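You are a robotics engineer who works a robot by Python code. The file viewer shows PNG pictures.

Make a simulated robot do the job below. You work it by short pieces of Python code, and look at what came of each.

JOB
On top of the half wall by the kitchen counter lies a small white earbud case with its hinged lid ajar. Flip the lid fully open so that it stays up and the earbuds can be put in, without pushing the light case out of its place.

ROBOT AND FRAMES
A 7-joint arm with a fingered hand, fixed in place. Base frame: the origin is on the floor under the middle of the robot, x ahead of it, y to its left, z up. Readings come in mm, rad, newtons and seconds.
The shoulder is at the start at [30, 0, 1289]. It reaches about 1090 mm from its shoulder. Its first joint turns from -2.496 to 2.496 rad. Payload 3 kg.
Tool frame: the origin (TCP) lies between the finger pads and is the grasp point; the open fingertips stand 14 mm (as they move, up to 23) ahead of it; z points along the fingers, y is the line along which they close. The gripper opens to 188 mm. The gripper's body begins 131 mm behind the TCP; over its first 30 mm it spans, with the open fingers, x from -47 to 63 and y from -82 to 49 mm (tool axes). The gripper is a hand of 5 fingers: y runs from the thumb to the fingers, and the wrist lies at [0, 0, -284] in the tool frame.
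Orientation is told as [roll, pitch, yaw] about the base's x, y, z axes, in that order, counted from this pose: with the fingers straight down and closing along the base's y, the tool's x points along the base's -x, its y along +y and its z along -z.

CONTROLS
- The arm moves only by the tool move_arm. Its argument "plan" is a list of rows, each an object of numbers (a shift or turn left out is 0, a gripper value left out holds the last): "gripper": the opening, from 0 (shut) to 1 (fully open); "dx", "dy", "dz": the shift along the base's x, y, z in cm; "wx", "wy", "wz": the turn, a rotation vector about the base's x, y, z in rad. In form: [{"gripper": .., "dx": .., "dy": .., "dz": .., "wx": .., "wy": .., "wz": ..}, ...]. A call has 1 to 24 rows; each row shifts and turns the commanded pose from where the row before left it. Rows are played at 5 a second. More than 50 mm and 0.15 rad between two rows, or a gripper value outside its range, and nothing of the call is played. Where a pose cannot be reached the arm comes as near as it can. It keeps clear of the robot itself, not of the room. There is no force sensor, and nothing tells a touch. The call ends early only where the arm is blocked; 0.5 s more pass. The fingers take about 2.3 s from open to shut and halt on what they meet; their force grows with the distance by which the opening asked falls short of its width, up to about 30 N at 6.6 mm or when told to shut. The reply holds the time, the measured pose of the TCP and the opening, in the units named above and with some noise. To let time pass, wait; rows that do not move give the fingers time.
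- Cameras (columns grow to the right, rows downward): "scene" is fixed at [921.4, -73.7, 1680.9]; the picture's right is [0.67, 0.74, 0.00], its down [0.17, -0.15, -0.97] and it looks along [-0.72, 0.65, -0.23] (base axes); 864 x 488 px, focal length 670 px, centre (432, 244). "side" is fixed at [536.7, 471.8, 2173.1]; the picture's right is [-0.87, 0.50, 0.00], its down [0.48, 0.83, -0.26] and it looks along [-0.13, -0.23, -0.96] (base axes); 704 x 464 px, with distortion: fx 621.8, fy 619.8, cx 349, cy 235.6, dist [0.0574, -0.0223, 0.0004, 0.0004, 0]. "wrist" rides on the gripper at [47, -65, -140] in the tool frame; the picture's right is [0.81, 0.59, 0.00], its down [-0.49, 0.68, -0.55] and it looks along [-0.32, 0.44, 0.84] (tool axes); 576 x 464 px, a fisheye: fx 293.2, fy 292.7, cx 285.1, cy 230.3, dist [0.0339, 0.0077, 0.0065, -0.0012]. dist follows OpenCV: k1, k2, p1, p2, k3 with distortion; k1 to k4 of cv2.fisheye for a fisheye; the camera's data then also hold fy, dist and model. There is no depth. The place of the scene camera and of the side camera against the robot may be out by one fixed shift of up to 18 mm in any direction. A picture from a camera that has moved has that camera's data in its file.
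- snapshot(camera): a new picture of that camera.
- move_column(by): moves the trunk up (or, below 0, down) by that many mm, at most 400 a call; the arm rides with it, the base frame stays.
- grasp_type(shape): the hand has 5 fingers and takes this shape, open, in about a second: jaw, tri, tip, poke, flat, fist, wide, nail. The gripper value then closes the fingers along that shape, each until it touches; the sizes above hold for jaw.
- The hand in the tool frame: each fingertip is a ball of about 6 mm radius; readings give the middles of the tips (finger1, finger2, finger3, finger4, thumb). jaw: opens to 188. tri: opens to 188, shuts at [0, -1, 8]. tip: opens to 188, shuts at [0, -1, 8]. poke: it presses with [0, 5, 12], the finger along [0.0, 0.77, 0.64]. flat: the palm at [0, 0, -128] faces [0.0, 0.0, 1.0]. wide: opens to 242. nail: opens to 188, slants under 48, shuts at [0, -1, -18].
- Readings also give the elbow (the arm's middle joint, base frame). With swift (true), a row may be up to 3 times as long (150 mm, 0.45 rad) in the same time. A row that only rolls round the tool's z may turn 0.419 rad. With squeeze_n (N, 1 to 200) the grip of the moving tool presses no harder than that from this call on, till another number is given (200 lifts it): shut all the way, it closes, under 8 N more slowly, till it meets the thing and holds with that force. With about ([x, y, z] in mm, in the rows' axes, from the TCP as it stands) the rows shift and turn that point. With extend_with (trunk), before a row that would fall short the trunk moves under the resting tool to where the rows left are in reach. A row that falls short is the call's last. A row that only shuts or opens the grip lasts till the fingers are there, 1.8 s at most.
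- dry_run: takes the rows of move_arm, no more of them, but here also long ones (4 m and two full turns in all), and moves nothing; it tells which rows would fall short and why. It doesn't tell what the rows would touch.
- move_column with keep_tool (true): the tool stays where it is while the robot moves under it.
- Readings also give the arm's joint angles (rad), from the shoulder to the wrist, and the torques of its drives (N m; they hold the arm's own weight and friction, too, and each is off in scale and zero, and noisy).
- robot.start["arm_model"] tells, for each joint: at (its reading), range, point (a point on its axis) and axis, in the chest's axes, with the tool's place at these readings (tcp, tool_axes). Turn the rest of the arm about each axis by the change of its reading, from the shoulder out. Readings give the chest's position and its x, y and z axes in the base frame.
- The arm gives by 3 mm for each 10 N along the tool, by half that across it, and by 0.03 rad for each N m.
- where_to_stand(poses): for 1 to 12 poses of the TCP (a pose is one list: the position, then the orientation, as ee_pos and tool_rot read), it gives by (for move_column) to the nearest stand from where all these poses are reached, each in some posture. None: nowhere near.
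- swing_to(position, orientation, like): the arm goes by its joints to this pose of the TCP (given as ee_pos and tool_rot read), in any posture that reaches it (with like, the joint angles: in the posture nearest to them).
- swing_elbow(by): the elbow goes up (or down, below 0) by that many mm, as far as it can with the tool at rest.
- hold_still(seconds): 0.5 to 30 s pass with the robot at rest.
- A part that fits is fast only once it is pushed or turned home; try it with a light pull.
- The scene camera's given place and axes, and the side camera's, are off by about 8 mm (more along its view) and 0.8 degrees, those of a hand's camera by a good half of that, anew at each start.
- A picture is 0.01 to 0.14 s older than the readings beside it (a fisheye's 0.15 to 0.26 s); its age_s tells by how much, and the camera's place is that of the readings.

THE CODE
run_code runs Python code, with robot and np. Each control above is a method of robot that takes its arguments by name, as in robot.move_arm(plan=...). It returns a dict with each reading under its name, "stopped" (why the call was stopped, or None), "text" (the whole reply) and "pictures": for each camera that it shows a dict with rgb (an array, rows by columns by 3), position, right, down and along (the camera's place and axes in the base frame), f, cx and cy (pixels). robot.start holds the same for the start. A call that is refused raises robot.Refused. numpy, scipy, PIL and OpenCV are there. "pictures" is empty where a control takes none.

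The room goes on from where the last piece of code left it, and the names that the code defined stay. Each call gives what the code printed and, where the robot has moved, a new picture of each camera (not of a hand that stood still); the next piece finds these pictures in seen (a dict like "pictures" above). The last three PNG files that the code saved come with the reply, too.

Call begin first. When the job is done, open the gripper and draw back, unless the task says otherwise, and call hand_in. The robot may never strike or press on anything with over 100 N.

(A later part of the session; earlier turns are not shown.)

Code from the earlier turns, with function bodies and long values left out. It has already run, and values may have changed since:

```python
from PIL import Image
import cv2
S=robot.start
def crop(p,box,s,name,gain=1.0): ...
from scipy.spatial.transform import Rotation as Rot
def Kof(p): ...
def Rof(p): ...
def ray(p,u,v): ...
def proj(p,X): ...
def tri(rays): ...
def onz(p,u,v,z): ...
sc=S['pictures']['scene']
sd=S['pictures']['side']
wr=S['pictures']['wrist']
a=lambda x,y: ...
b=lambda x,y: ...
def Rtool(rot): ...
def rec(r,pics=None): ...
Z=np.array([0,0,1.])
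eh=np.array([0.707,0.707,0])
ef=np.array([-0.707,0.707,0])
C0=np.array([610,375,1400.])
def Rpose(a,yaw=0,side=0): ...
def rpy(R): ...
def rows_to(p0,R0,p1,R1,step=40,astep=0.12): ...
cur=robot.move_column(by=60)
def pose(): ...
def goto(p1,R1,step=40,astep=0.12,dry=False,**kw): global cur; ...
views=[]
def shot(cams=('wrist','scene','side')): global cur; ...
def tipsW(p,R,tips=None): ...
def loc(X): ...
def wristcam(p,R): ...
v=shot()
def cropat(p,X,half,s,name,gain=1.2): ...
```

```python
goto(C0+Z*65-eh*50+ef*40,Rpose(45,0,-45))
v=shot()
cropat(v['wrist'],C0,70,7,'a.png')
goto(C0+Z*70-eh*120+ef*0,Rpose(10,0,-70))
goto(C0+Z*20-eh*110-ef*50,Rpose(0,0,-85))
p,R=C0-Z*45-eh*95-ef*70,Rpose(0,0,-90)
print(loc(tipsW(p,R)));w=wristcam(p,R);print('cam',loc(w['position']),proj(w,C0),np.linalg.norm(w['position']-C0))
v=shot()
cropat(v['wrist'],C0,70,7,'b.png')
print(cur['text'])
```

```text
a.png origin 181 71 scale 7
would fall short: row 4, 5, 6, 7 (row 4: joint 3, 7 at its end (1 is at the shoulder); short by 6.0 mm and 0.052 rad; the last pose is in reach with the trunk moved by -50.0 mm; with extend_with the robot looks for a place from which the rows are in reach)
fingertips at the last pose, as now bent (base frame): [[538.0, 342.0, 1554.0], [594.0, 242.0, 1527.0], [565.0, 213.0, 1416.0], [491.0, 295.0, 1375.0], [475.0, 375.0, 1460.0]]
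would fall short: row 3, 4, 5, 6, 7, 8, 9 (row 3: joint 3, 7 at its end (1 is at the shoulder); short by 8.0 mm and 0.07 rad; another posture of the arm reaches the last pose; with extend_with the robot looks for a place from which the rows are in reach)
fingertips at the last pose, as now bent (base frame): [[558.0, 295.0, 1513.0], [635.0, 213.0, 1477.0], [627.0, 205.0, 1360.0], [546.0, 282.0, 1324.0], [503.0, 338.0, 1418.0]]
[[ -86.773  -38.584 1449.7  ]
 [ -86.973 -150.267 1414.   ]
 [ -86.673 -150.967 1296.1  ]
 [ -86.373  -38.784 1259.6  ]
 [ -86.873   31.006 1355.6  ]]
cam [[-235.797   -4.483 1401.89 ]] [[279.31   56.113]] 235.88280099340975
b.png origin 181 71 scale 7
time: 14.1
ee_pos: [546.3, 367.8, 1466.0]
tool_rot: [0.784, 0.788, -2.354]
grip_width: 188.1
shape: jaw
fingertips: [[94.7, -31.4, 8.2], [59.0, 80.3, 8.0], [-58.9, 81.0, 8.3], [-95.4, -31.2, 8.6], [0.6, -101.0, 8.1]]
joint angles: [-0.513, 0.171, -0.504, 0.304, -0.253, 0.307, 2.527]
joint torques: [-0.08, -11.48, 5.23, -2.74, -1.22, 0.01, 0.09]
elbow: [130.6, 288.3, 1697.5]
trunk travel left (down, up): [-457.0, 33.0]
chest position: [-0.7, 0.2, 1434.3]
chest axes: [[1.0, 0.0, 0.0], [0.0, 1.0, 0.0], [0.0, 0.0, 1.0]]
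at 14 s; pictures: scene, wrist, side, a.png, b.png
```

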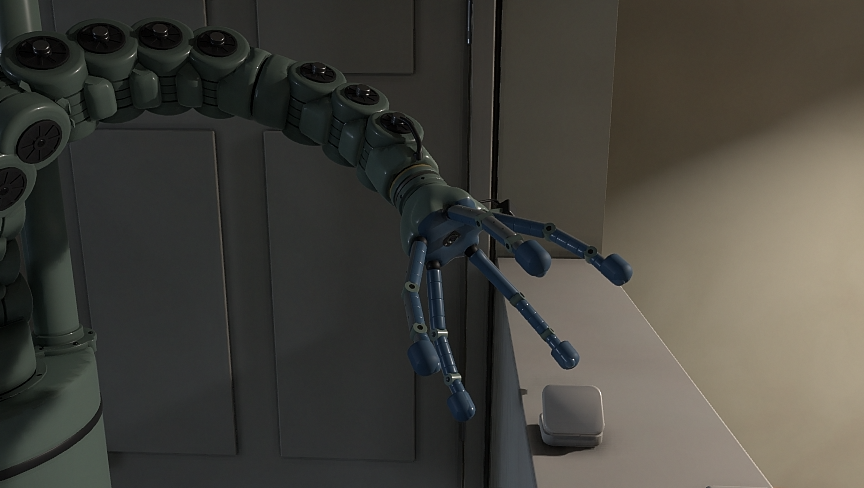

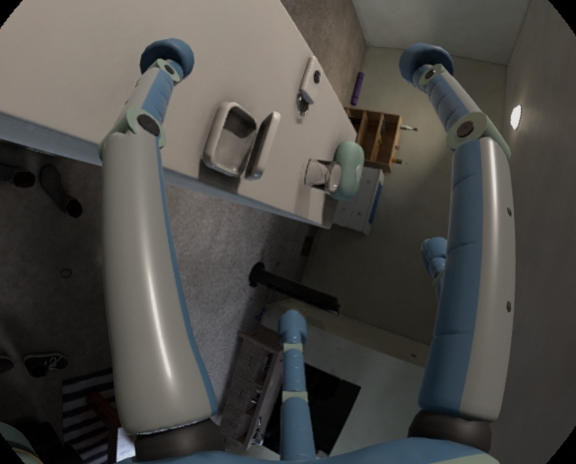

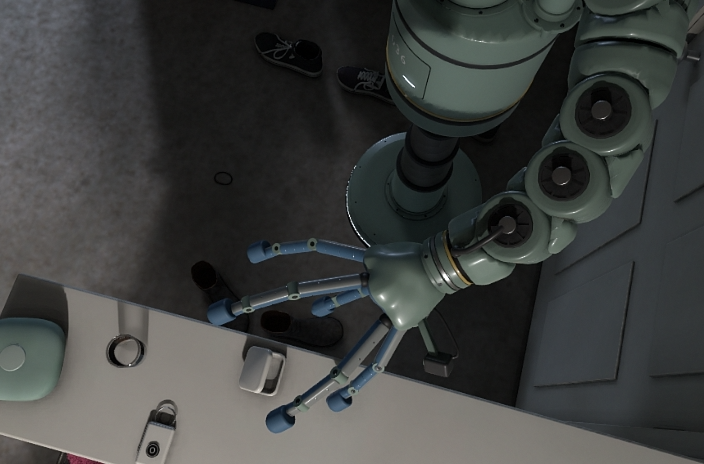

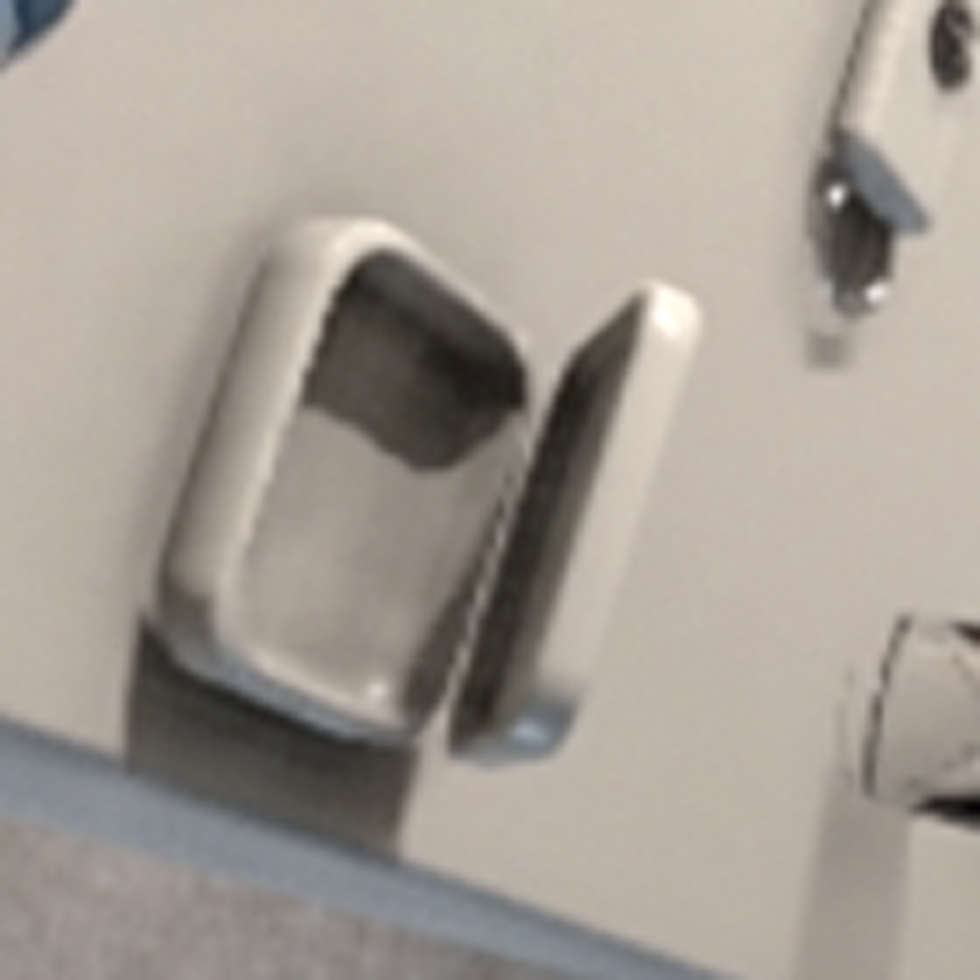

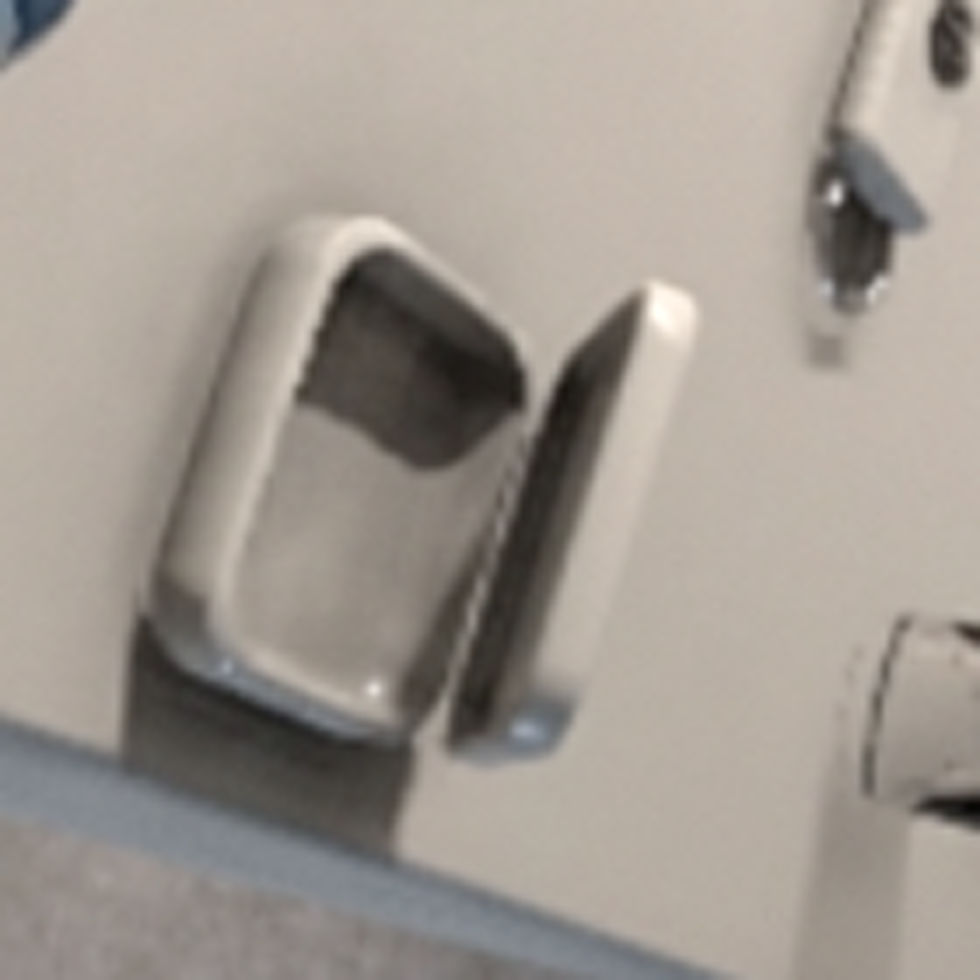

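```python
goto(C0+Z*80-eh*60+ef*10,Rpose(15,0,-45))
print(cur['joint angles'],cur['elbow'])
for p,R in [(C0+Z*70-eh*100-ef*30,Rpose(0,0,-60)),(C0+Z*20-eh*110-ef*50,Rpose(0,0,-85)),(C0-Z*45-eh*95-ef*70,Rpose(0,0,-90))]:
    goto(p,R,dry=True)
```

```text
[-0.637, 0.094, -0.035, 0.438, -0.391, 0.112, 1.899] [200.5, 145.2, 1795.1]
every row is in reach
fingertips at the last pose, as now bent (base frame): [[578.0, 343.0, 1549.0], [644.0, 251.0, 1517.0], [603.0, 210.0, 1415.0], [511.0, 277.0, 1384.0], [496.0, 359.0, 1466.0]]
would fall short: row 6 (row 6: joint 4 at its end (1 is at the shoulder); short by 5.0 mm and 0.035 rad; another posture of the arm reaches the last pose; with extend_with the robot looks for a place from which the rows are in reach)
fingertips at the last pose, as now bent (base frame): [[558.0, 295.0, 1514.0], [635.0, 214.0, 1478.0], [628.0, 207.0, 1361.0], [546.0, 284.0, 1325.0], [503.0, 339.0, 1420.0]]
every row is in reach
fingertips at the last pose, as now bent (base frame): [[577.0, 286.0, 1450.0], [656.0, 207.0, 1414.0], [656.0, 207.0, 1296.0], [577.0, 287.0, 1260.0], [528.0, 335.0, 1355.0]]
at 16 s; pictures: scene, wrist, side
```

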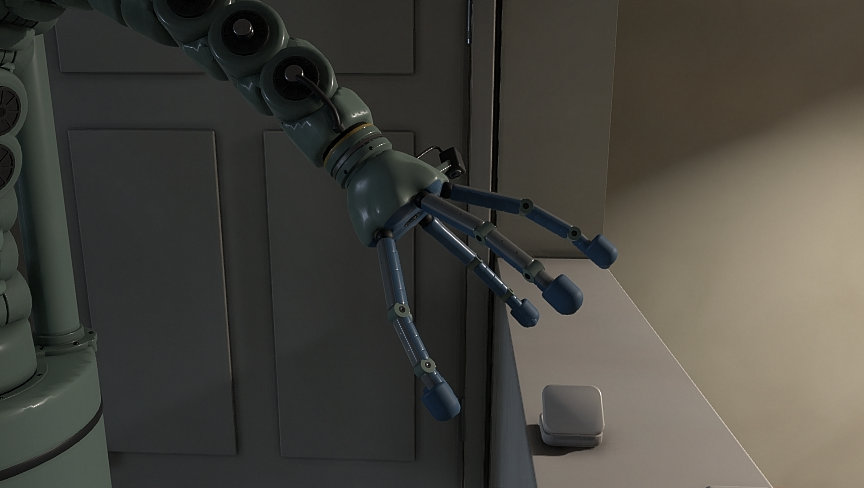

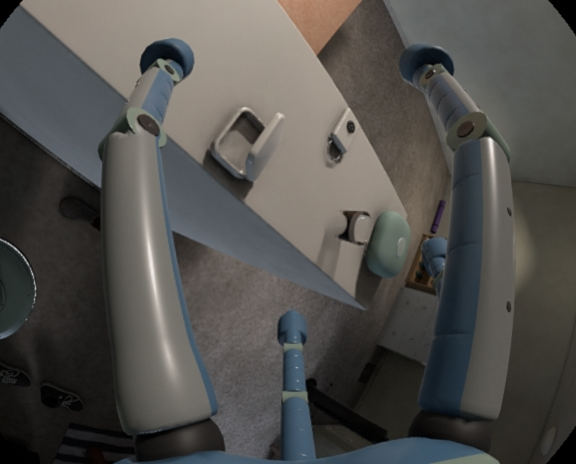

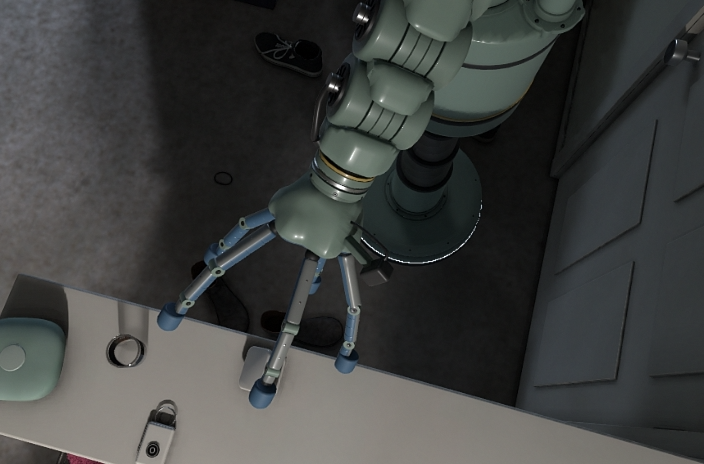

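```python
v=shot()
ok=goto(C0+Z*70-eh*100-ef*30,Rpose(0,0,-60))
v=shot()
cropat(v['wrist'],C0,70,7,'a.png')
ok=ok and goto(C0-Z*45-eh*95-ef*70,Rpose(0,0,-90))
v=shot()
cropat(v['wrist'],C0,55,9,'b.png')
print(cur['text'])
```

```text
a.png origin 187 60 scale 7
b.png origin 221 0 scale 9
time: 20.2
ee_pos: [593.5, 258.1, 1354.4]
tool_rot: [1.611, 1.569, -0.746]
grip_width: 188.1
shape: jaw
fingertips: [[94.7, -31.4, 8.2], [59.0, 80.3, 8.0], [-58.9, 81.0, 8.3], [-95.4, -31.2, 8.6], [0.6, -101.0, 8.1]]
joint angles: [-0.009, 0.328, 0.12, 0.586, -0.967, -0.525, 1.325]
joint torques: [0.03, -11.9, 0.45, -0.66, -0.54, -1.02, -0.01]
elbow: [369.6, -33.9, 1549.7]
trunk travel left (down, up): [-457.0, 33.0]
chest position: [-0.3, 0.2, 1435.4]
chest axes: [[1.0, 0.0, 0.0], [0.0, 1.0, 0.0], [0.0, 0.0, 1.0]]
at 20 s; pictures: scene, wrist, side, a.png, b.png
```

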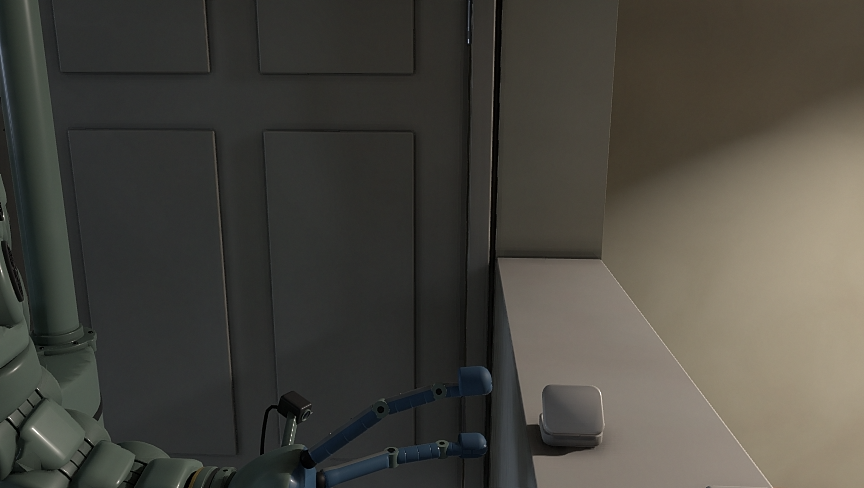

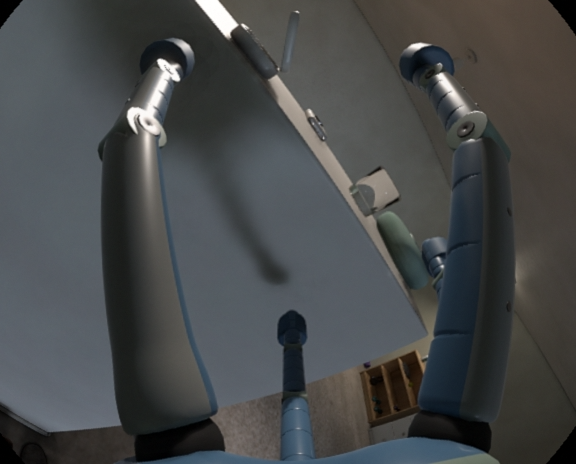

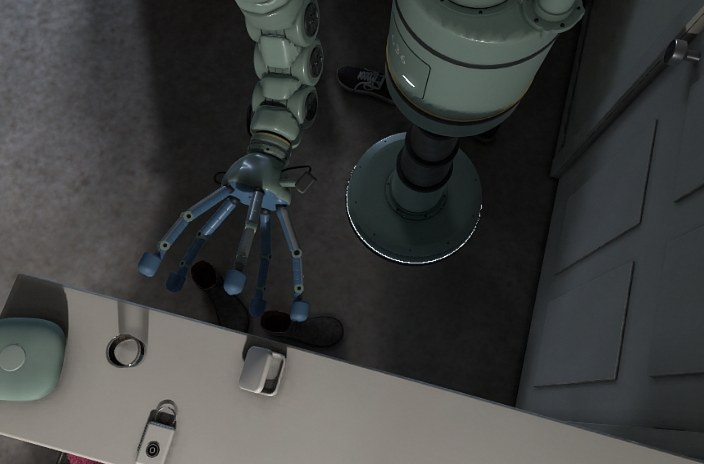

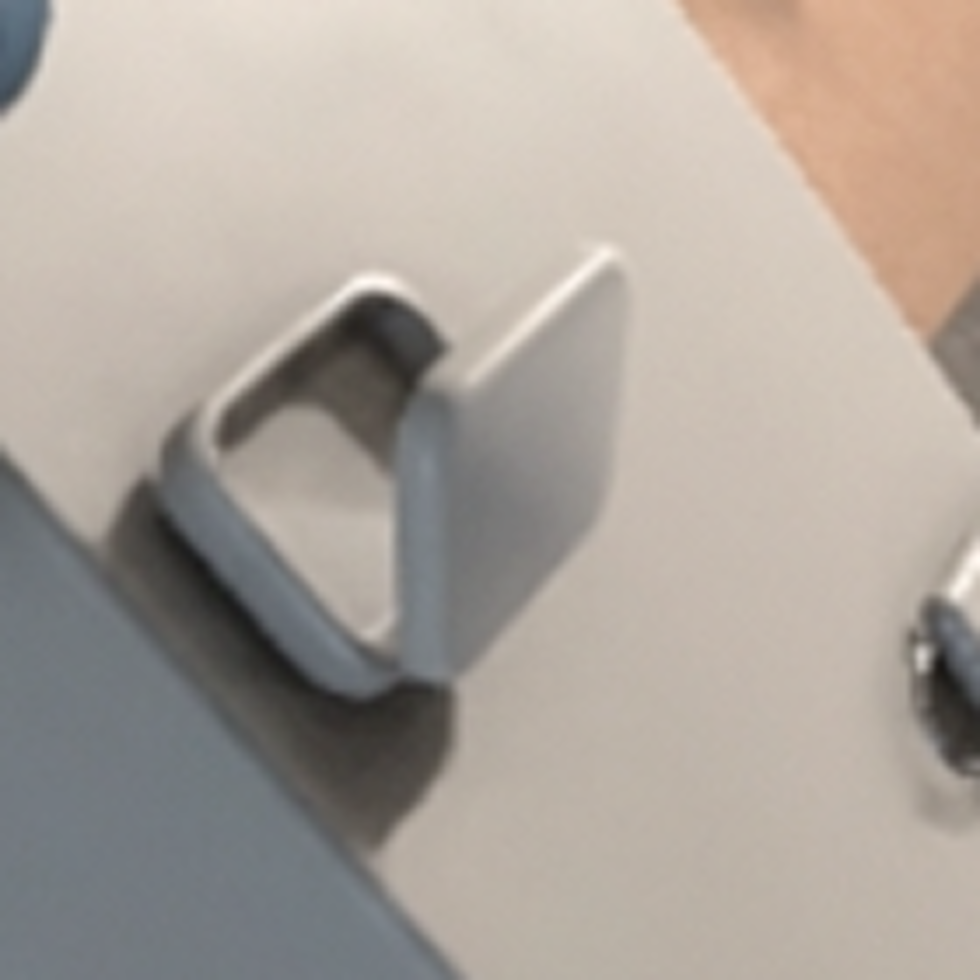

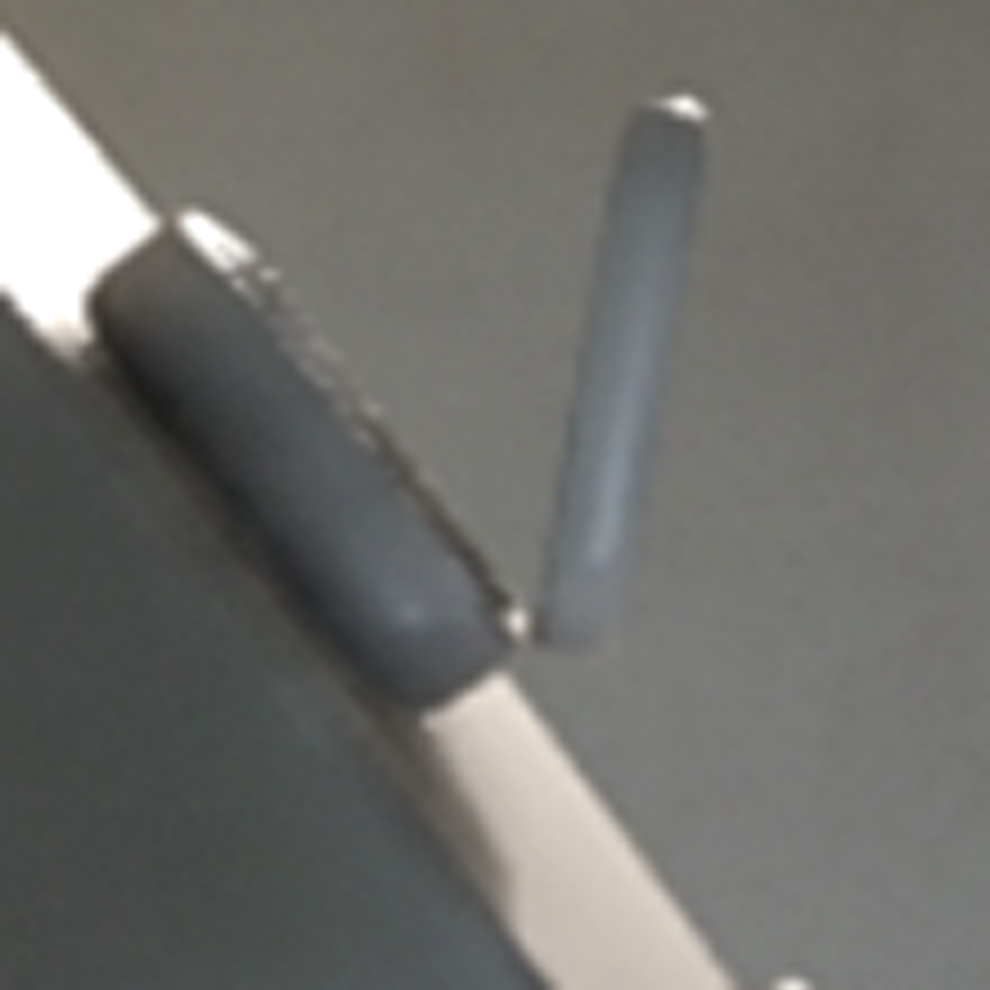

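```python
from scipy.optimize import least_squares
def conv(pts,o,s): return [(o[0]+(x+.5)/s-.5,o[1]+(y+.5)/s-.5) for x,y in pts]
obs=[]
def add(cam,p,part,pts,o,s): obs.append((cam,p,part,conv(pts,o,s)))
add('wrist',views[1]['wrist'],'b',[(370,200),(405,208),(480,285),(540,345),(270,290),(215,385),(160,475),(150,570),(240,645),(320,708),(360,718)],(183,99),7)
add('wrist',views[1]['wrist'],'l',[(625,253),(660,270),(668,290),(605,275),(550,362),(470,495),(430,575),(405,650),(408,725),(445,745),(520,620),(600,465)],(183,99),7)
add('wrist',views[2]['wrist'],'b',[(350,215),(290,228),(262,265),(215,400),(165,560),(150,620),(180,665),(270,712),(370,742),(440,272),(510,335)],(181,71),7)
add('wrist',views[2]['wrist'],'l',[(655,282),(700,315),(640,290),(570,355),(650,490),(595,650),(565,745),(490,765),(450,745),(490,600),(530,470)],(181,71),7)
add('wrist',views[5]['wrist'],'b',[(370,270),(340,290),(270,350),(205,405),(162,460),(170,505),(245,600),(310,678),(360,698),(420,305),(445,345)],(187,60),7)
add('wrist',views[5]['wrist'],'l',[(605,243),(628,275),(618,400),(605,510),(535,600),(460,675),(430,685),(398,650),(396,540),(397,440),(425,380),(500,325),(570,265)],(187,60),7)
add('wrist',views[6]['wrist'],'b',[(88,300),(125,255),(185,212),(250,245),(380,410),(480,555),(515,640),(470,685),(425,712),(370,680),(230,500),(100,340)],(221,0),9)
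add('wrist',views[6]['wrist'],'l',[(680,95),(708,115),(635,110),(600,250),(565,440),(538,620),(570,648),(620,635),(660,410),(695,220)],(221,0),9)
add('scene',sc,'l',[(240,116),(400,118),(560,120),(630,150),(660,220),(672,360),(178,190),(184,330),(195,140)],(520,370),8)
add('scene',sc,'b',[(155,370),(160,480),(185,570),(250,608),(400,612),(590,615),(650,585),(665,500)],(520,370),8)
add('side',sd,'l',[(310,188),(420,208),(265,215),(220,350),(172,510),(190,570),(300,603),(470,245)],(220,325),9)
add('side',sd,'b',[(540,255),(585,300),(555,440),(515,600),(460,638),(400,628)],(220,325),9)
names=['x','y','z','yaw','W','L','Hb','T','th','rc','rf','gf','gz']
x0=np.array([626,359,1392,np.radians(45),55,47,14,7,np.radians(47),10,1.5,0,0]+[0]*18,float)
def corr(cam,p,x):
    i={'wrist':13,'scene':19,'side':25}[cam]
    q=dict(p);R=Rof(p)
    q['position']=np.array(p['position'])+R.T@x[i:i+3]
    R2=Rot.from_rotvec(x[i+3:i+6]).as_matrix()@R
    q['right'],q['down'],q['along']=R2
    return q
def frames(x,th=None):
    th=x[8] if th is None else th
    h=np.array([np.cos(x[3]),np.sin(x[3]),0]);f=np.array([-h[1],h[0],0]);O=x[:3]
    B=np.array([h,f,Z]);cb=O+f*x[5]/2-Z*x[6]/2
    u=f*np.cos(th)+Z*np.sin(th);n=-f*np.sin(th)+Z*np.cos(th)
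    Lf=np.array([h,u,n]);cl=O+f*x[11]+Z*x[12]+u*x[5]/2+n*x[7]/2
    return {'b':(cb,B,np.array([x[4],x[5],x[6]])/2),'l':(cl,Lf,np.array([x[4],x[5],x[7]])/2)}
def sdf(Pts,fr,rc,rf):
    c,B,hs=fr;q=np.abs((Pts-c)@B.T)
    d2=q[...,:2]-(hs[:2]-rc);d2=np.linalg.norm(np.maximum(d2,0),axis=-1)+np.minimum(d2.max(-1),0)-rc
    w=np.stack([d2+rf,q[...,2]-hs[2]+rf],-1)
    return np.linalg.norm(np.maximum(w,0),axis=-1)+np.minimum(w.max(-1),0)-rf
def raysd(O,D,fr,rc,rf):
    t0=(fr[0]-O)@D.T
    ts=t0[:,None]+np.linspace(-45,45,181)[None]
    return sdf(O+D[:,None]*ts[...,None],fr,rc,rf).min(1)
camdirs=[np.array([Rof(p)@ray(p,*uv)[1] for uv in pts]) for cam,p,part,pts in obs]
def res(x,pr=True):
    F=frames(x);out=[]
    for (cam,p,part,pts),cd in zip(obs,camdirs):
        q=corr(cam,p,x);out.append(raysd(q['position'],cd@Rof(q),F[part],x[9],x[10])/0.6)
    if pr: out+=[x[13:16]/2.5,x[16:19]/0.005,x[19:22]/10,x[22:25]/0.01,x[25:28]/10,x[28:31]/0.01,x[11:13]/1.5]
    return np.concatenate(out)
sol=least_squares(res,x0,loss='soft_l1',x_scale=np.where(np.isin(np.arange(31),[3,8,16,17,18,22,23,24,28,29,30]),0.01,1))
X=sol.x;cov=np.linalg.inv(sol.jac.T@sol.jac)
for i,n in enumerate(names): print(n,round(X[i],3),'+-',round(np.sqrt(cov[i,i]),3))
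print(np.degrees(X[[3,8]]),X[13:].reshape(3,6),np.sqrt(np.diag(cov))[13:19],np.std(res(X,False))*.6)
def outline(x,part,th=None):
    c,B,hs=frames(x,th)[part];rc=x[9];pts=[]
    for k,(sx,sy) in enumerate([(1,1),(-1,1),(-1,-1),(1,-1)]):
        for t in np.linspace(0,np.pi/2,6)+k*np.pi/2: pts.append([sx*(hs[0]-rc)+rc*np.cos(t),sy*(hs[1]-rc)+rc*np.sin(t)])
    pts=np.array(pts)
    return [c+np.c_[pts,np.full(len(pts),z)]@B for z in (-hs[2],hs[2])]
def overlay(cam,p,x,half=55,s=6,th=None,extra=None,gain=1.3,draw=True):
    q=corr(cam,p,x);u,vv=proj(q,frames(x)['b'][0]+Z*18)[0];H,Wd=p['rgb'].shape[:2]
    x0=int(np.clip(u-half,0,Wd-2*half));y0=int(np.clip(vv-half,0,H-2*half))
    c=p['rgb'][y0:y0+2*half,x0:x0+2*half].astype(float);c=np.clip(255*(c/255*gain)**.8,0,255).astype(np.uint8)
    c=cv2.resize(c,None,fx=s,fy=s,interpolation=cv2.INTER_CUBIC)
    tf=lambda P:np.round((proj(q,P)-[x0,y0]+.5)*s-.5).astype(np.int32)
    if draw:
      for part,col in (('b',(255,0,0)),('l',(0,200,0))):
        for o in outline(x,part,th): cv2.polylines(c,[tf(o)],True,col,1,cv2.LINE_AA)
    if extra is not None:
        for e in tf(extra): cv2.circle(c,tuple(int(k) for k in e),3,(255,255,0),-1)
    return c
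ims=[overlay('wrist',views[i]['wrist'],X,55,4) for i in (1,2,5,6)]+[overlay('scene',sc,X,55,4),overlay('side',sd,X,55,4)]
Image.fromarray(np.vstack([np.hstack(ims[:3]),np.hstack(ims[3:])])).save('a.png')
```

```text
Traceback (most recent call last):
  File "code11", line 51, in <module>
    X=sol.x;cov=np.linalg.inv(sol.jac.T@sol.jac)
                ~~~~~~~~~~~~~^^^^^^^^^^^^^^^^^^^
numpy.linalg.LinAlgError: Singular matrix
at 20 s; pictures: none, as the robot has not moved
```

```python
print(sol.x,sol.cost)
def res2(x): return np.r_[res(x),(x[10]-1.5)/0.7,(x[9]-10)/3]
sol=least_squares(res2,x0,loss='soft_l1',diff_step=None,x_scale=np.where(np.isin(np.arange(31),[3,8,16,17,18,22,23,24,28,29,30]),0.01,1))
X=sol.x;cov=np.linalg.pinv(sol.jac.T@sol.jac)
for i,n in enumerate(names): print(n,round(X[i],3),'+-',round(np.sqrt(cov[i,i]),3))
print(np.degrees(X[[3,8]]),X[13:].reshape(3,6),np.sqrt(np.diag(cov))[13:19],np.std(res(X,False))*.6)
def outline(x,part,th=None):
    c,B,hs=frames(x,th)[part];rc=x[9];pts=[]
    for k,(sx,sy) in enumerate([(1,1),(-1,1),(-1,-1),(1,-1)]):
        for t in np.linspace(0,np.pi/2,6)+k*np.pi/2: pts.append([sx*(hs[0]-rc)+rc*np.cos(t),sy*(hs[1]-rc)+rc*np.sin(t)])
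    pts=np.array(pts)
    return [c+np.c_[pts,np.full(len(pts),z)]@B for z in (-hs[2],hs[2])]
def overlay(cam,p,x,half=55,s=6,th=None,extra=None,gain=1.3,draw=True):
    q=corr(cam,p,x);u,vv=proj(q,frames(x)['b'][0]+Z*18)[0];H,Wd=p['rgb'].shape[:2]
    x0=int(np.clip(u-half,0,Wd-2*half));y0=int(np.clip(vv-half,0,H-2*half))
    c=p['rgb'][y0:y0+2*half,x0:x0+2*half].astype(float);c=np.clip(255*(c/255*gain)**.8,0,255).astype(np.uint8)
    c=cv2.resize(c,None,fx=s,fy=s,interpolation=cv2.INTER_CUBIC)
    tf=lambda P:np.round((proj(q,P)-[x0,y0]+.5)*s-.5).astype(np.int32)
    if draw:
      for part,col in (('b',(255,0,0)),('l',(0,200,0))):
        for o in outline(x,part,th): cv2.polylines(c,[tf(o)],True,col,1,cv2.LINE_AA)
    if extra is not None:
        for e in tf(extra): cv2.circle(c,tuple(int(k) for k in e),3,(255,255,0),-1)
    return c
ims=[overlay('wrist',views[i]['wrist'],X,55,4) for i in (1,2,5,6)]+[overlay('scene',sc,X,55,4),overlay('side',sd,X,55,4)]
Image.fromarray(np.vstack([np.hstack(ims[:3]),np.hstack(ims[3:])])).save('a.png')
```

```text
[ 610.516  363.135 1389.393    0.795   52.008   42.94     9.728    5.221    0.795    7.474   -0.764    0.155    1.101   -6.443    2.958   -5.142
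    0.005   -0.007    0.001   -3.583   -2.032   -1.659    0.002    0.001   -0.002    4.298   -4.616    1.154   -0.006   -0.004    0.001] 32.59833592850011
x 612.162 +- 1.547
y 362.678 +- 1.482
z 1391.093 +- 1.917
yaw 0.796 +- 0.008
W 52.034 +- 0.468
L 43.159 +- 0.42
Hb 9.496 +- 0.408
T 5.16 +- 0.283
th 0.793 +- 0.008
rc 7.81 +- 0.773
rf -0.432 +- 1.817
gf 0.279 +- 0.341
gz 1.289 +- 0.515
[45.614 45.455] [[-3.098  2.703 -4.813  0.006 -0.003  0.003]
 [-2.71  -2.248 -3.584 -0.     0.002 -0.001]
 [ 2.71  -2.519  0.379 -0.008 -0.004  0.   ]] [2.535 1.907 1.5   0.006 0.004 0.004] 0.4799969636810217
at 20 s; pictures: a.png
```

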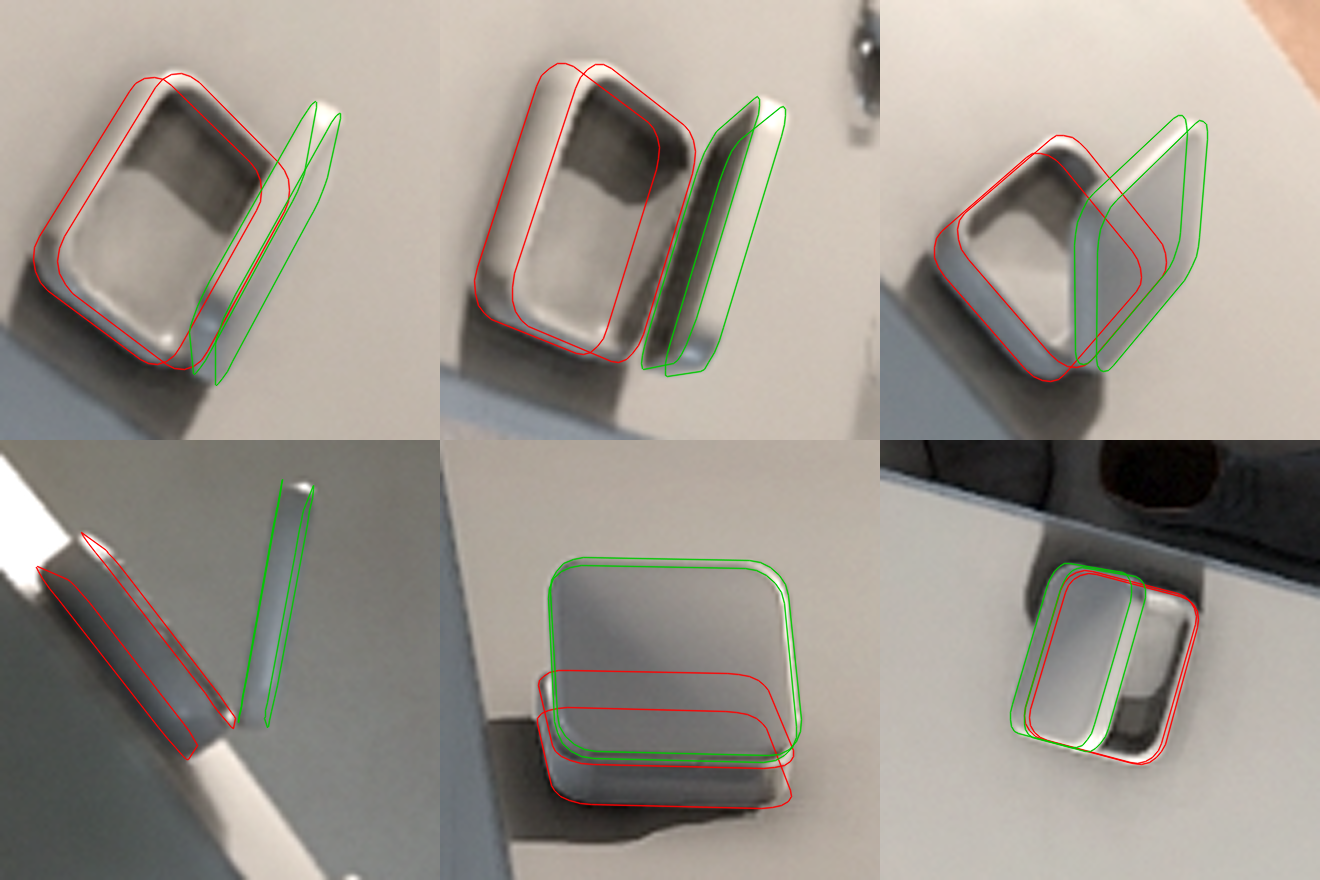

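```python
ok=goto(C0+Z*70-eh*100-ef*30,Rpose(0,0,-60))
cur=robot.grasp_type(shape='poke')
print(cur['fingertips'])
TIP=np.array([0,5,8.])
def hf():
    h=np.array([np.cos(X[3]),np.sin(X[3]),0]);return X[:3].copy(),h,np.array([-h[1],h[0],0])
def Wp(h,f,z):
    O,hh,ff=hf();return O+hh*h+ff*f+Z*z
def Lp(P):
    O,hh,ff=hf();d=np.atleast_2d(P)-O;return np.c_[d@hh,d@ff,d[:,2]]
RW=Rpose(30,0,-42)
def tipgo(h,f,z,R=None,**kw):
    R=RW if R is None else R
    return goto(Wp(h,f,z)-R@TIP,R,**kw)
def tipnow():
    p,R=pose();return p+R@TIP
ok=ok and goto(C0+Z*80-eh*60+ef*10,Rpose(15,0,-45))
ok=ok and tipgo(0,70,70)
v=shot()
print(cur['text'],Lp(tipnow()))
def panel(v,th=None,draw=True,half=70,s=4,name='a.png',extra=None):
    e=tipnow() if extra is None else extra
    ims=[overlay(c,v[c],X,half,s,th,e if draw else None,draw=draw) for c in ('wrist','scene','side')]
    im=np.hstack(ims)
    if name: Image.fromarray(im).save(name)
    return im
panel(v,half=110,s=2)
```

```text
[[13.5, -5.3, -49.3], [9.2, 11.1, -48.6], [-8.2, 10.9, -48.1], [-14.0, -5.4, -50.0], [0.5, 7.0, 6.2]]
time: 27.1
ee_pos: [556.1, 417.1, 1465.6]
tool_rot: [0.53, 0.728, -2.349]
grip_width: 0.0
shape: poke
fingertips: [[14.7, -5.0, -51.4], [9.0, 12.7, -51.6], [-9.4, 12.9, -49.9], [-15.7, -5.4, -50.9], [0.3, -0.1, 6.8]]
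joint angles: [-0.595, 0.185, -0.328, 0.3, -0.262, 0.264, 2.25]
joint torques: [0.04, -12.86, 3.34, -3.73, -0.89, -0.26, 0.02]
elbow: [169.2, 270.8, 1734.7]
trunk travel left (down, up): [-457.0, 33.0]
chest position: [-0.6, -0.3, 1435.5]
chest axes: [[1.0, 0.0, 0.0], [0.0, 1.0, 0.0], [0.0, 0.0, 1.0]] [[ 2.559 69.764 71.241]]
at 27 s; pictures: scene, wrist, side, a.png
```

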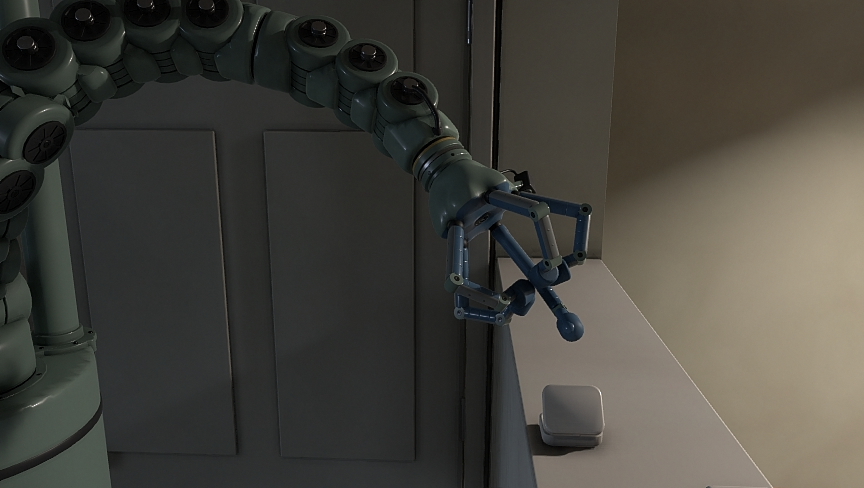

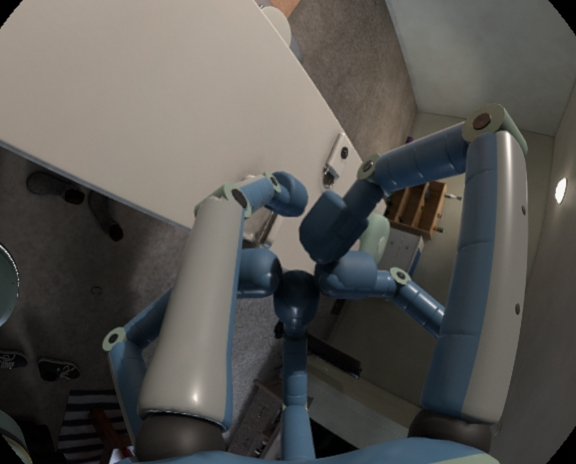

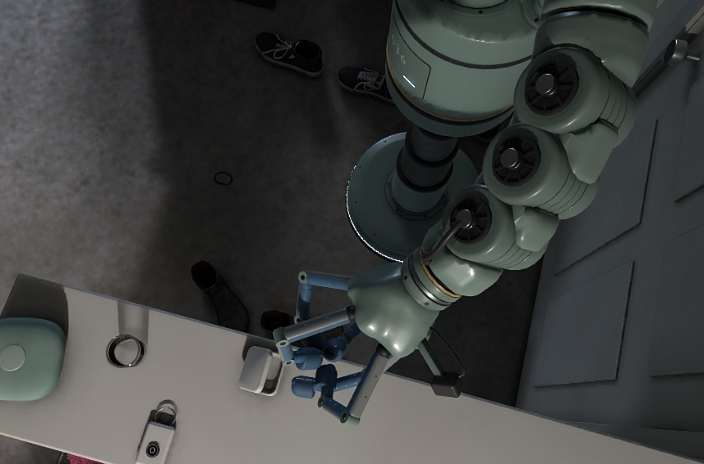

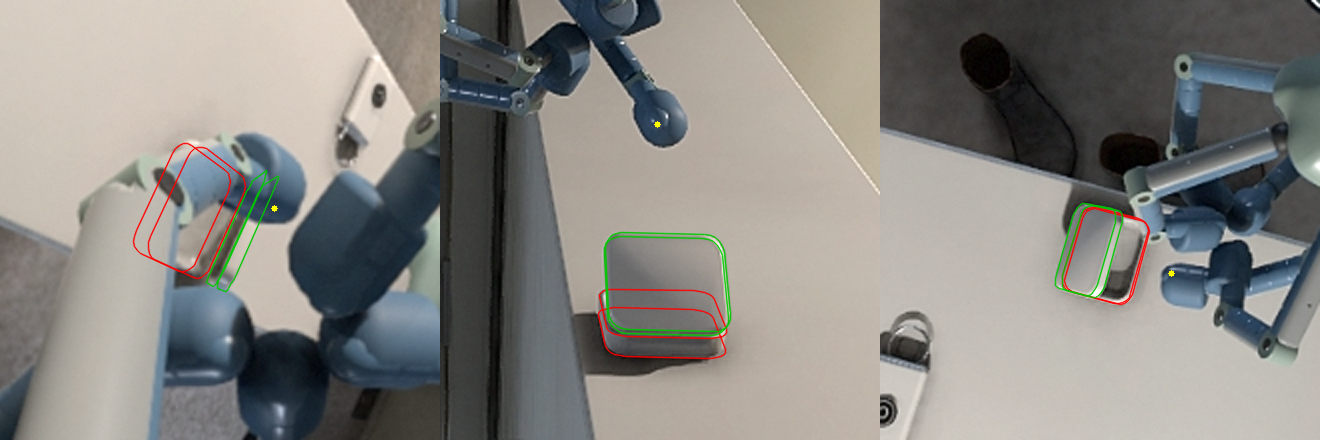

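```python
for i in range(4):
    cur=robot.hold_still(seconds=1.0)
    print(cur['time'],cur['ee_pos'],cur['tool_rot'],cur['grip_width'],cur['fingertips'])
v=shot()
cropat(v['scene'],tipnow()+Z*40,100,5,'a.png',2)
cropat(v['side'],tipnow()+Z*20,80,6,'b.png',1.6)
crop(v['wrist'],(160,130,400,370),4,'c.png',1.5)
```

```text
28.1 [556.0, 417.1, 1465.6] [0.53, 0.728, -2.349] 0.0 [[14.7, -5.0, -51.4], [9.0, 12.7, -51.6], [-9.4, 12.9, -49.9], [-15.7, -5.4, -50.9], [0.3, -0.1, 6.8]]
29.1 [556.0, 417.1, 1465.6] [0.53, 0.728, -2.349] 0.0 [[14.7, -5.0, -51.4], [9.0, 12.7, -51.6], [-9.4, 12.9, -49.9], [-15.7, -5.4, -50.9], [0.3, -0.1, 6.8]]
30.1 [556.0, 417.1, 1465.6] [0.53, 0.728, -2.349] 0.0 [[14.7, -5.0, -51.4], [9.0, 12.7, -51.6], [-9.4, 12.9, -49.9], [-15.7, -5.4, -50.9], [0.3, -0.1, 6.8]]
31.1 [556.0, 417.1, 1465.6] [0.53, 0.728, -2.349] 0.0 [[14.7, -5.0, -51.4], [9.0, 12.7, -51.6], [-9.4, 12.9, -49.9], [-15.7, -5.4, -50.9], [0.3, -0.1, 6.8]]
a.png origin 466 186 scale 5
b.png origin 220 291 scale 6
at 32 s; pictures: scene, wrist, side, a.png, b.png, c.png
```

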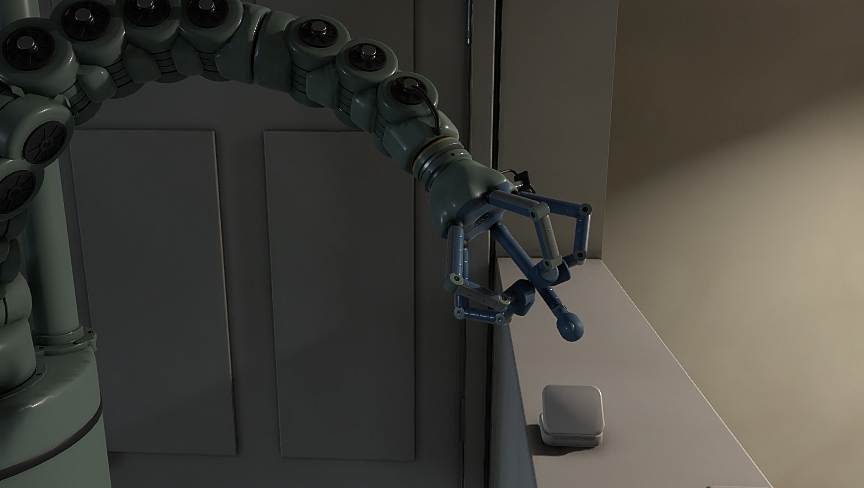

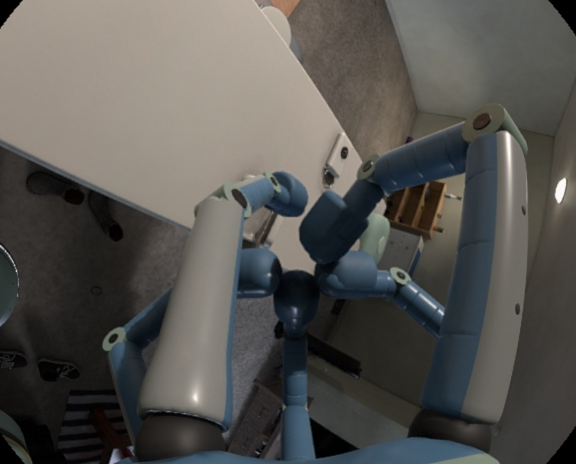

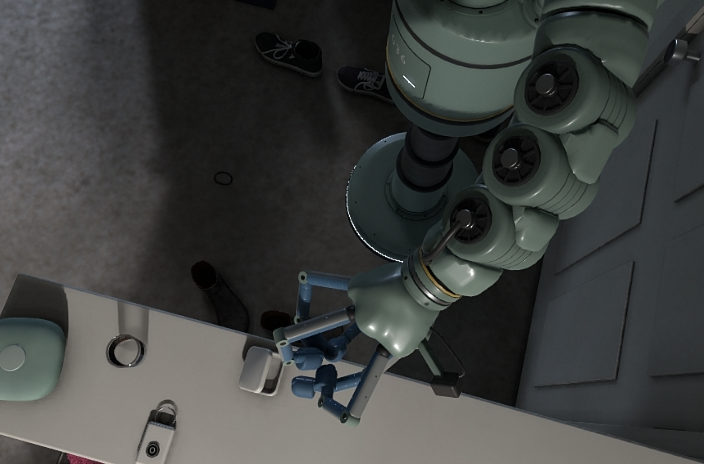

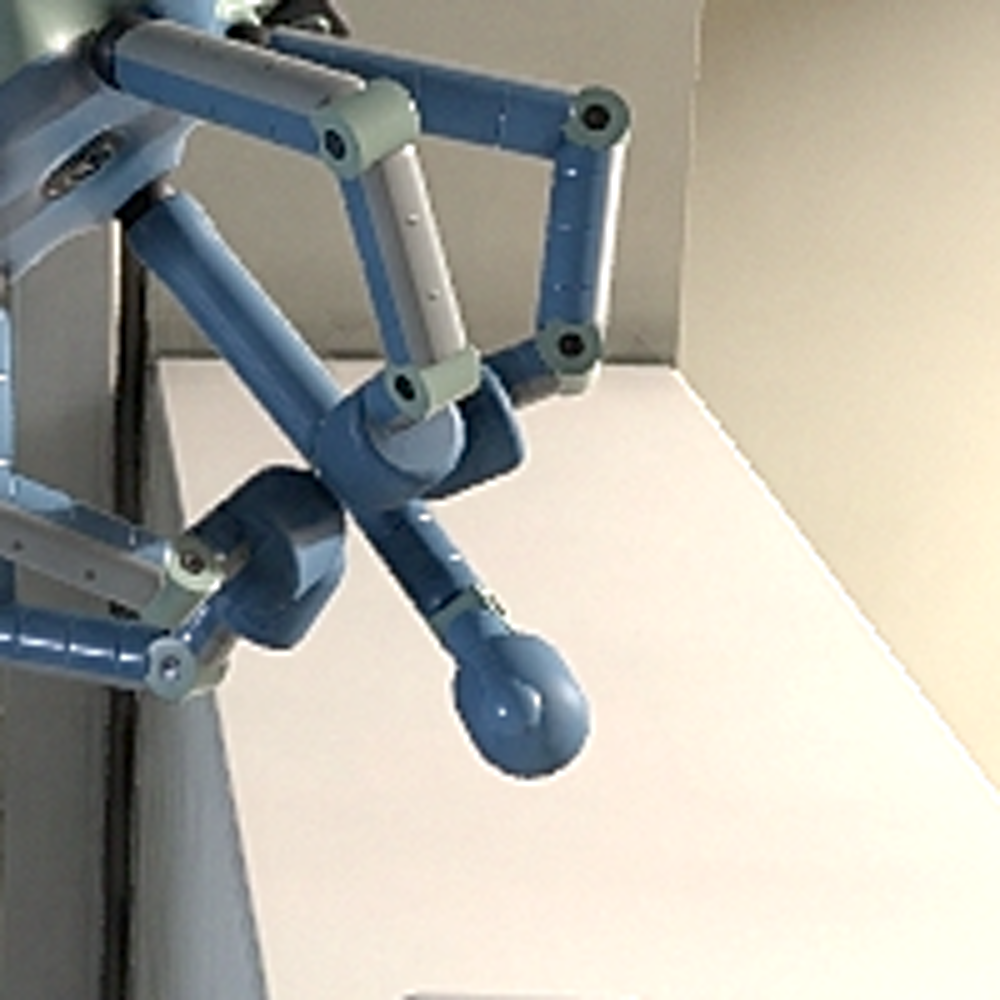

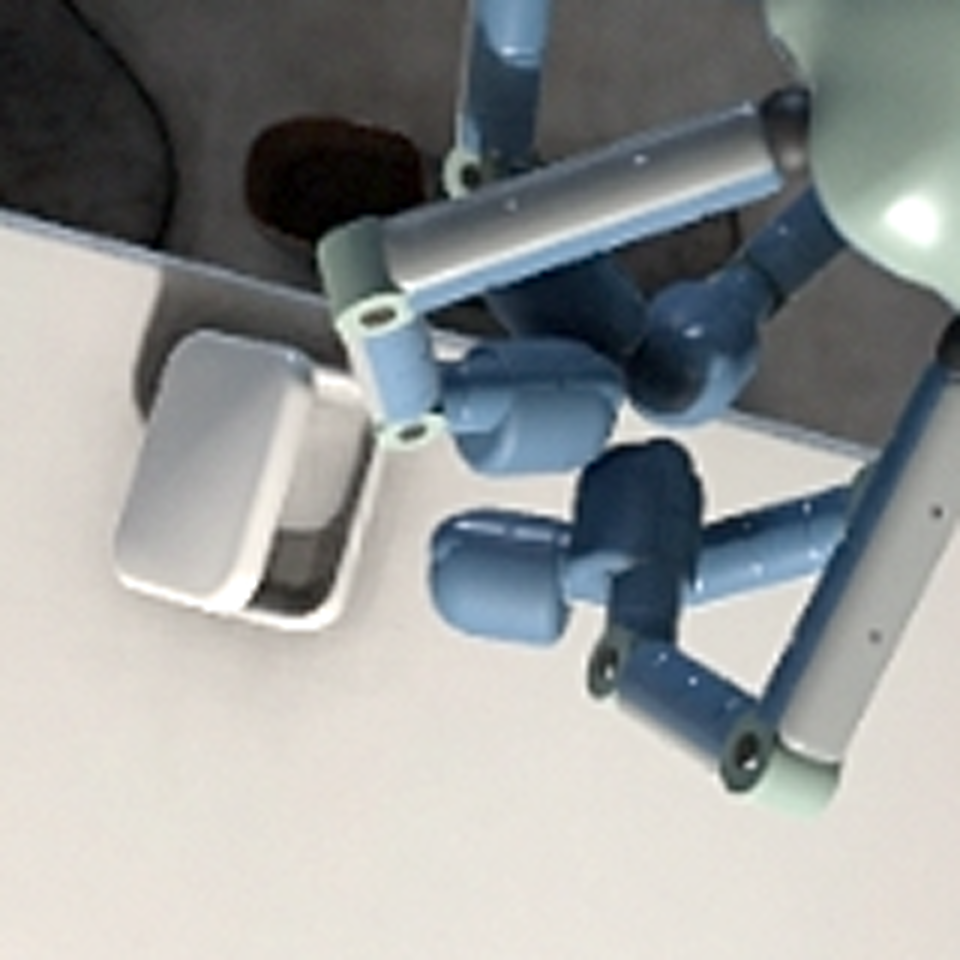

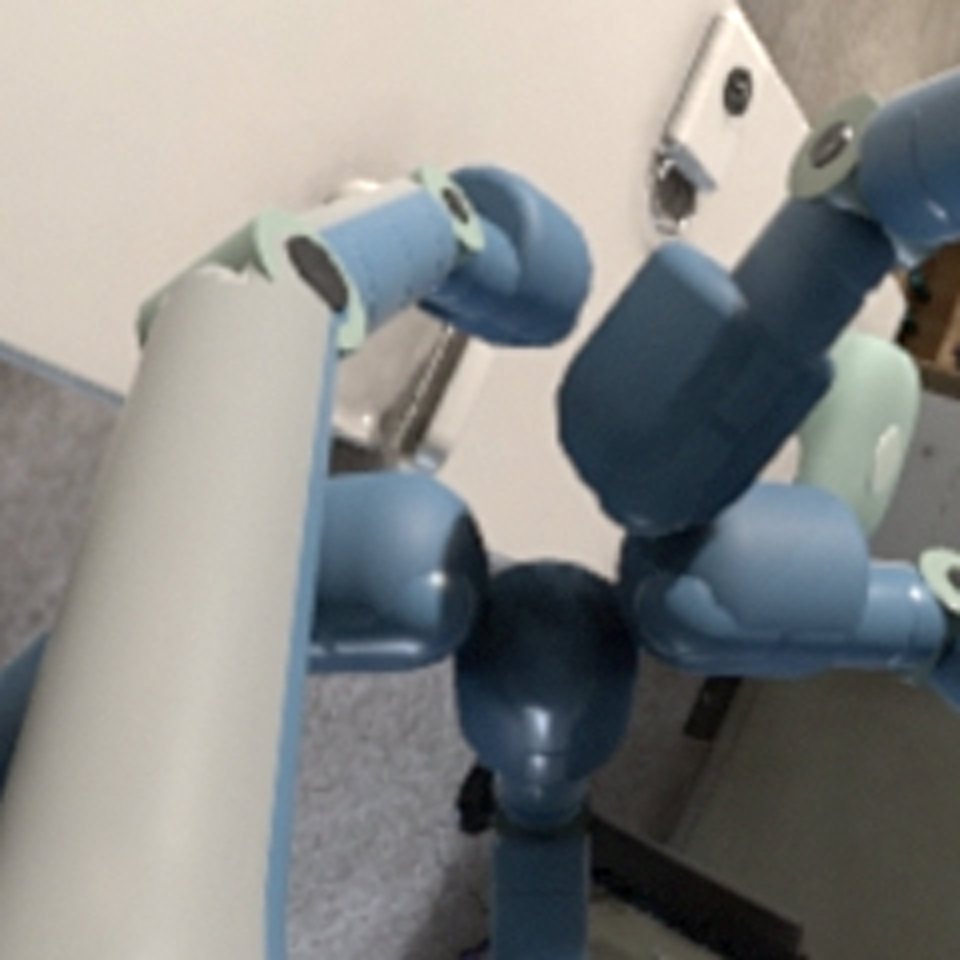

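```python
TIP=np.array(cur['fingertips'][4])
def tipcrop(cam,v,k,x,half=22,s=5):
    r=v['r'];Pw=np.array(r['ee_pos'])+Rtool(r['tool_rot'])@np.array(r['fingertips'][k])
    q=corr(cam,v[cam],x);uv=proj(q,Pw)[0]
    rad=6*q['f']/((Pw-q['position'])@q['along'] if cam!='wrist' else np.linalg.norm(Pw-q['position']))
    M=np.array([[s,0,half*s-uv[0]*s],[0,s,half*s-uv[1]*s]])
    c=cv2.warpAffine(v[cam]['rgb'],M,(2*half*s,2*half*s),flags=cv2.INTER_CUBIC)
    c=np.clip(255*(c/255*1.8)**.7,0,255).astype(np.uint8)
    cv2.circle(c,(half*s,half*s),int(rad*s),(255,255,0),1,cv2.LINE_AA)
    return c
v0=dict(S['pictures']);v0['r']=S
Image.fromarray(np.vstack([np.hstack([tipcrop('scene',v,k,X) for k in range(5)]) for v in (v0,views[1],views[2],views[6],views[-1])])).save('a.png')
Image.fromarray(np.vstack([np.hstack([tipcrop('side',v,k,X) for k in range(5)]) for v in (v0,views[1],views[2],views[6],views[-1])])).save('b.png')
Image.fromarray(np.vstack([np.hstack([tipcrop('wrist',v,k,X,44,3) for k in range(5)]) for v in (views[1],views[-1])])).save('c.png')
```

```text
at 32 s; pictures: a.png, b.png, c.png
```

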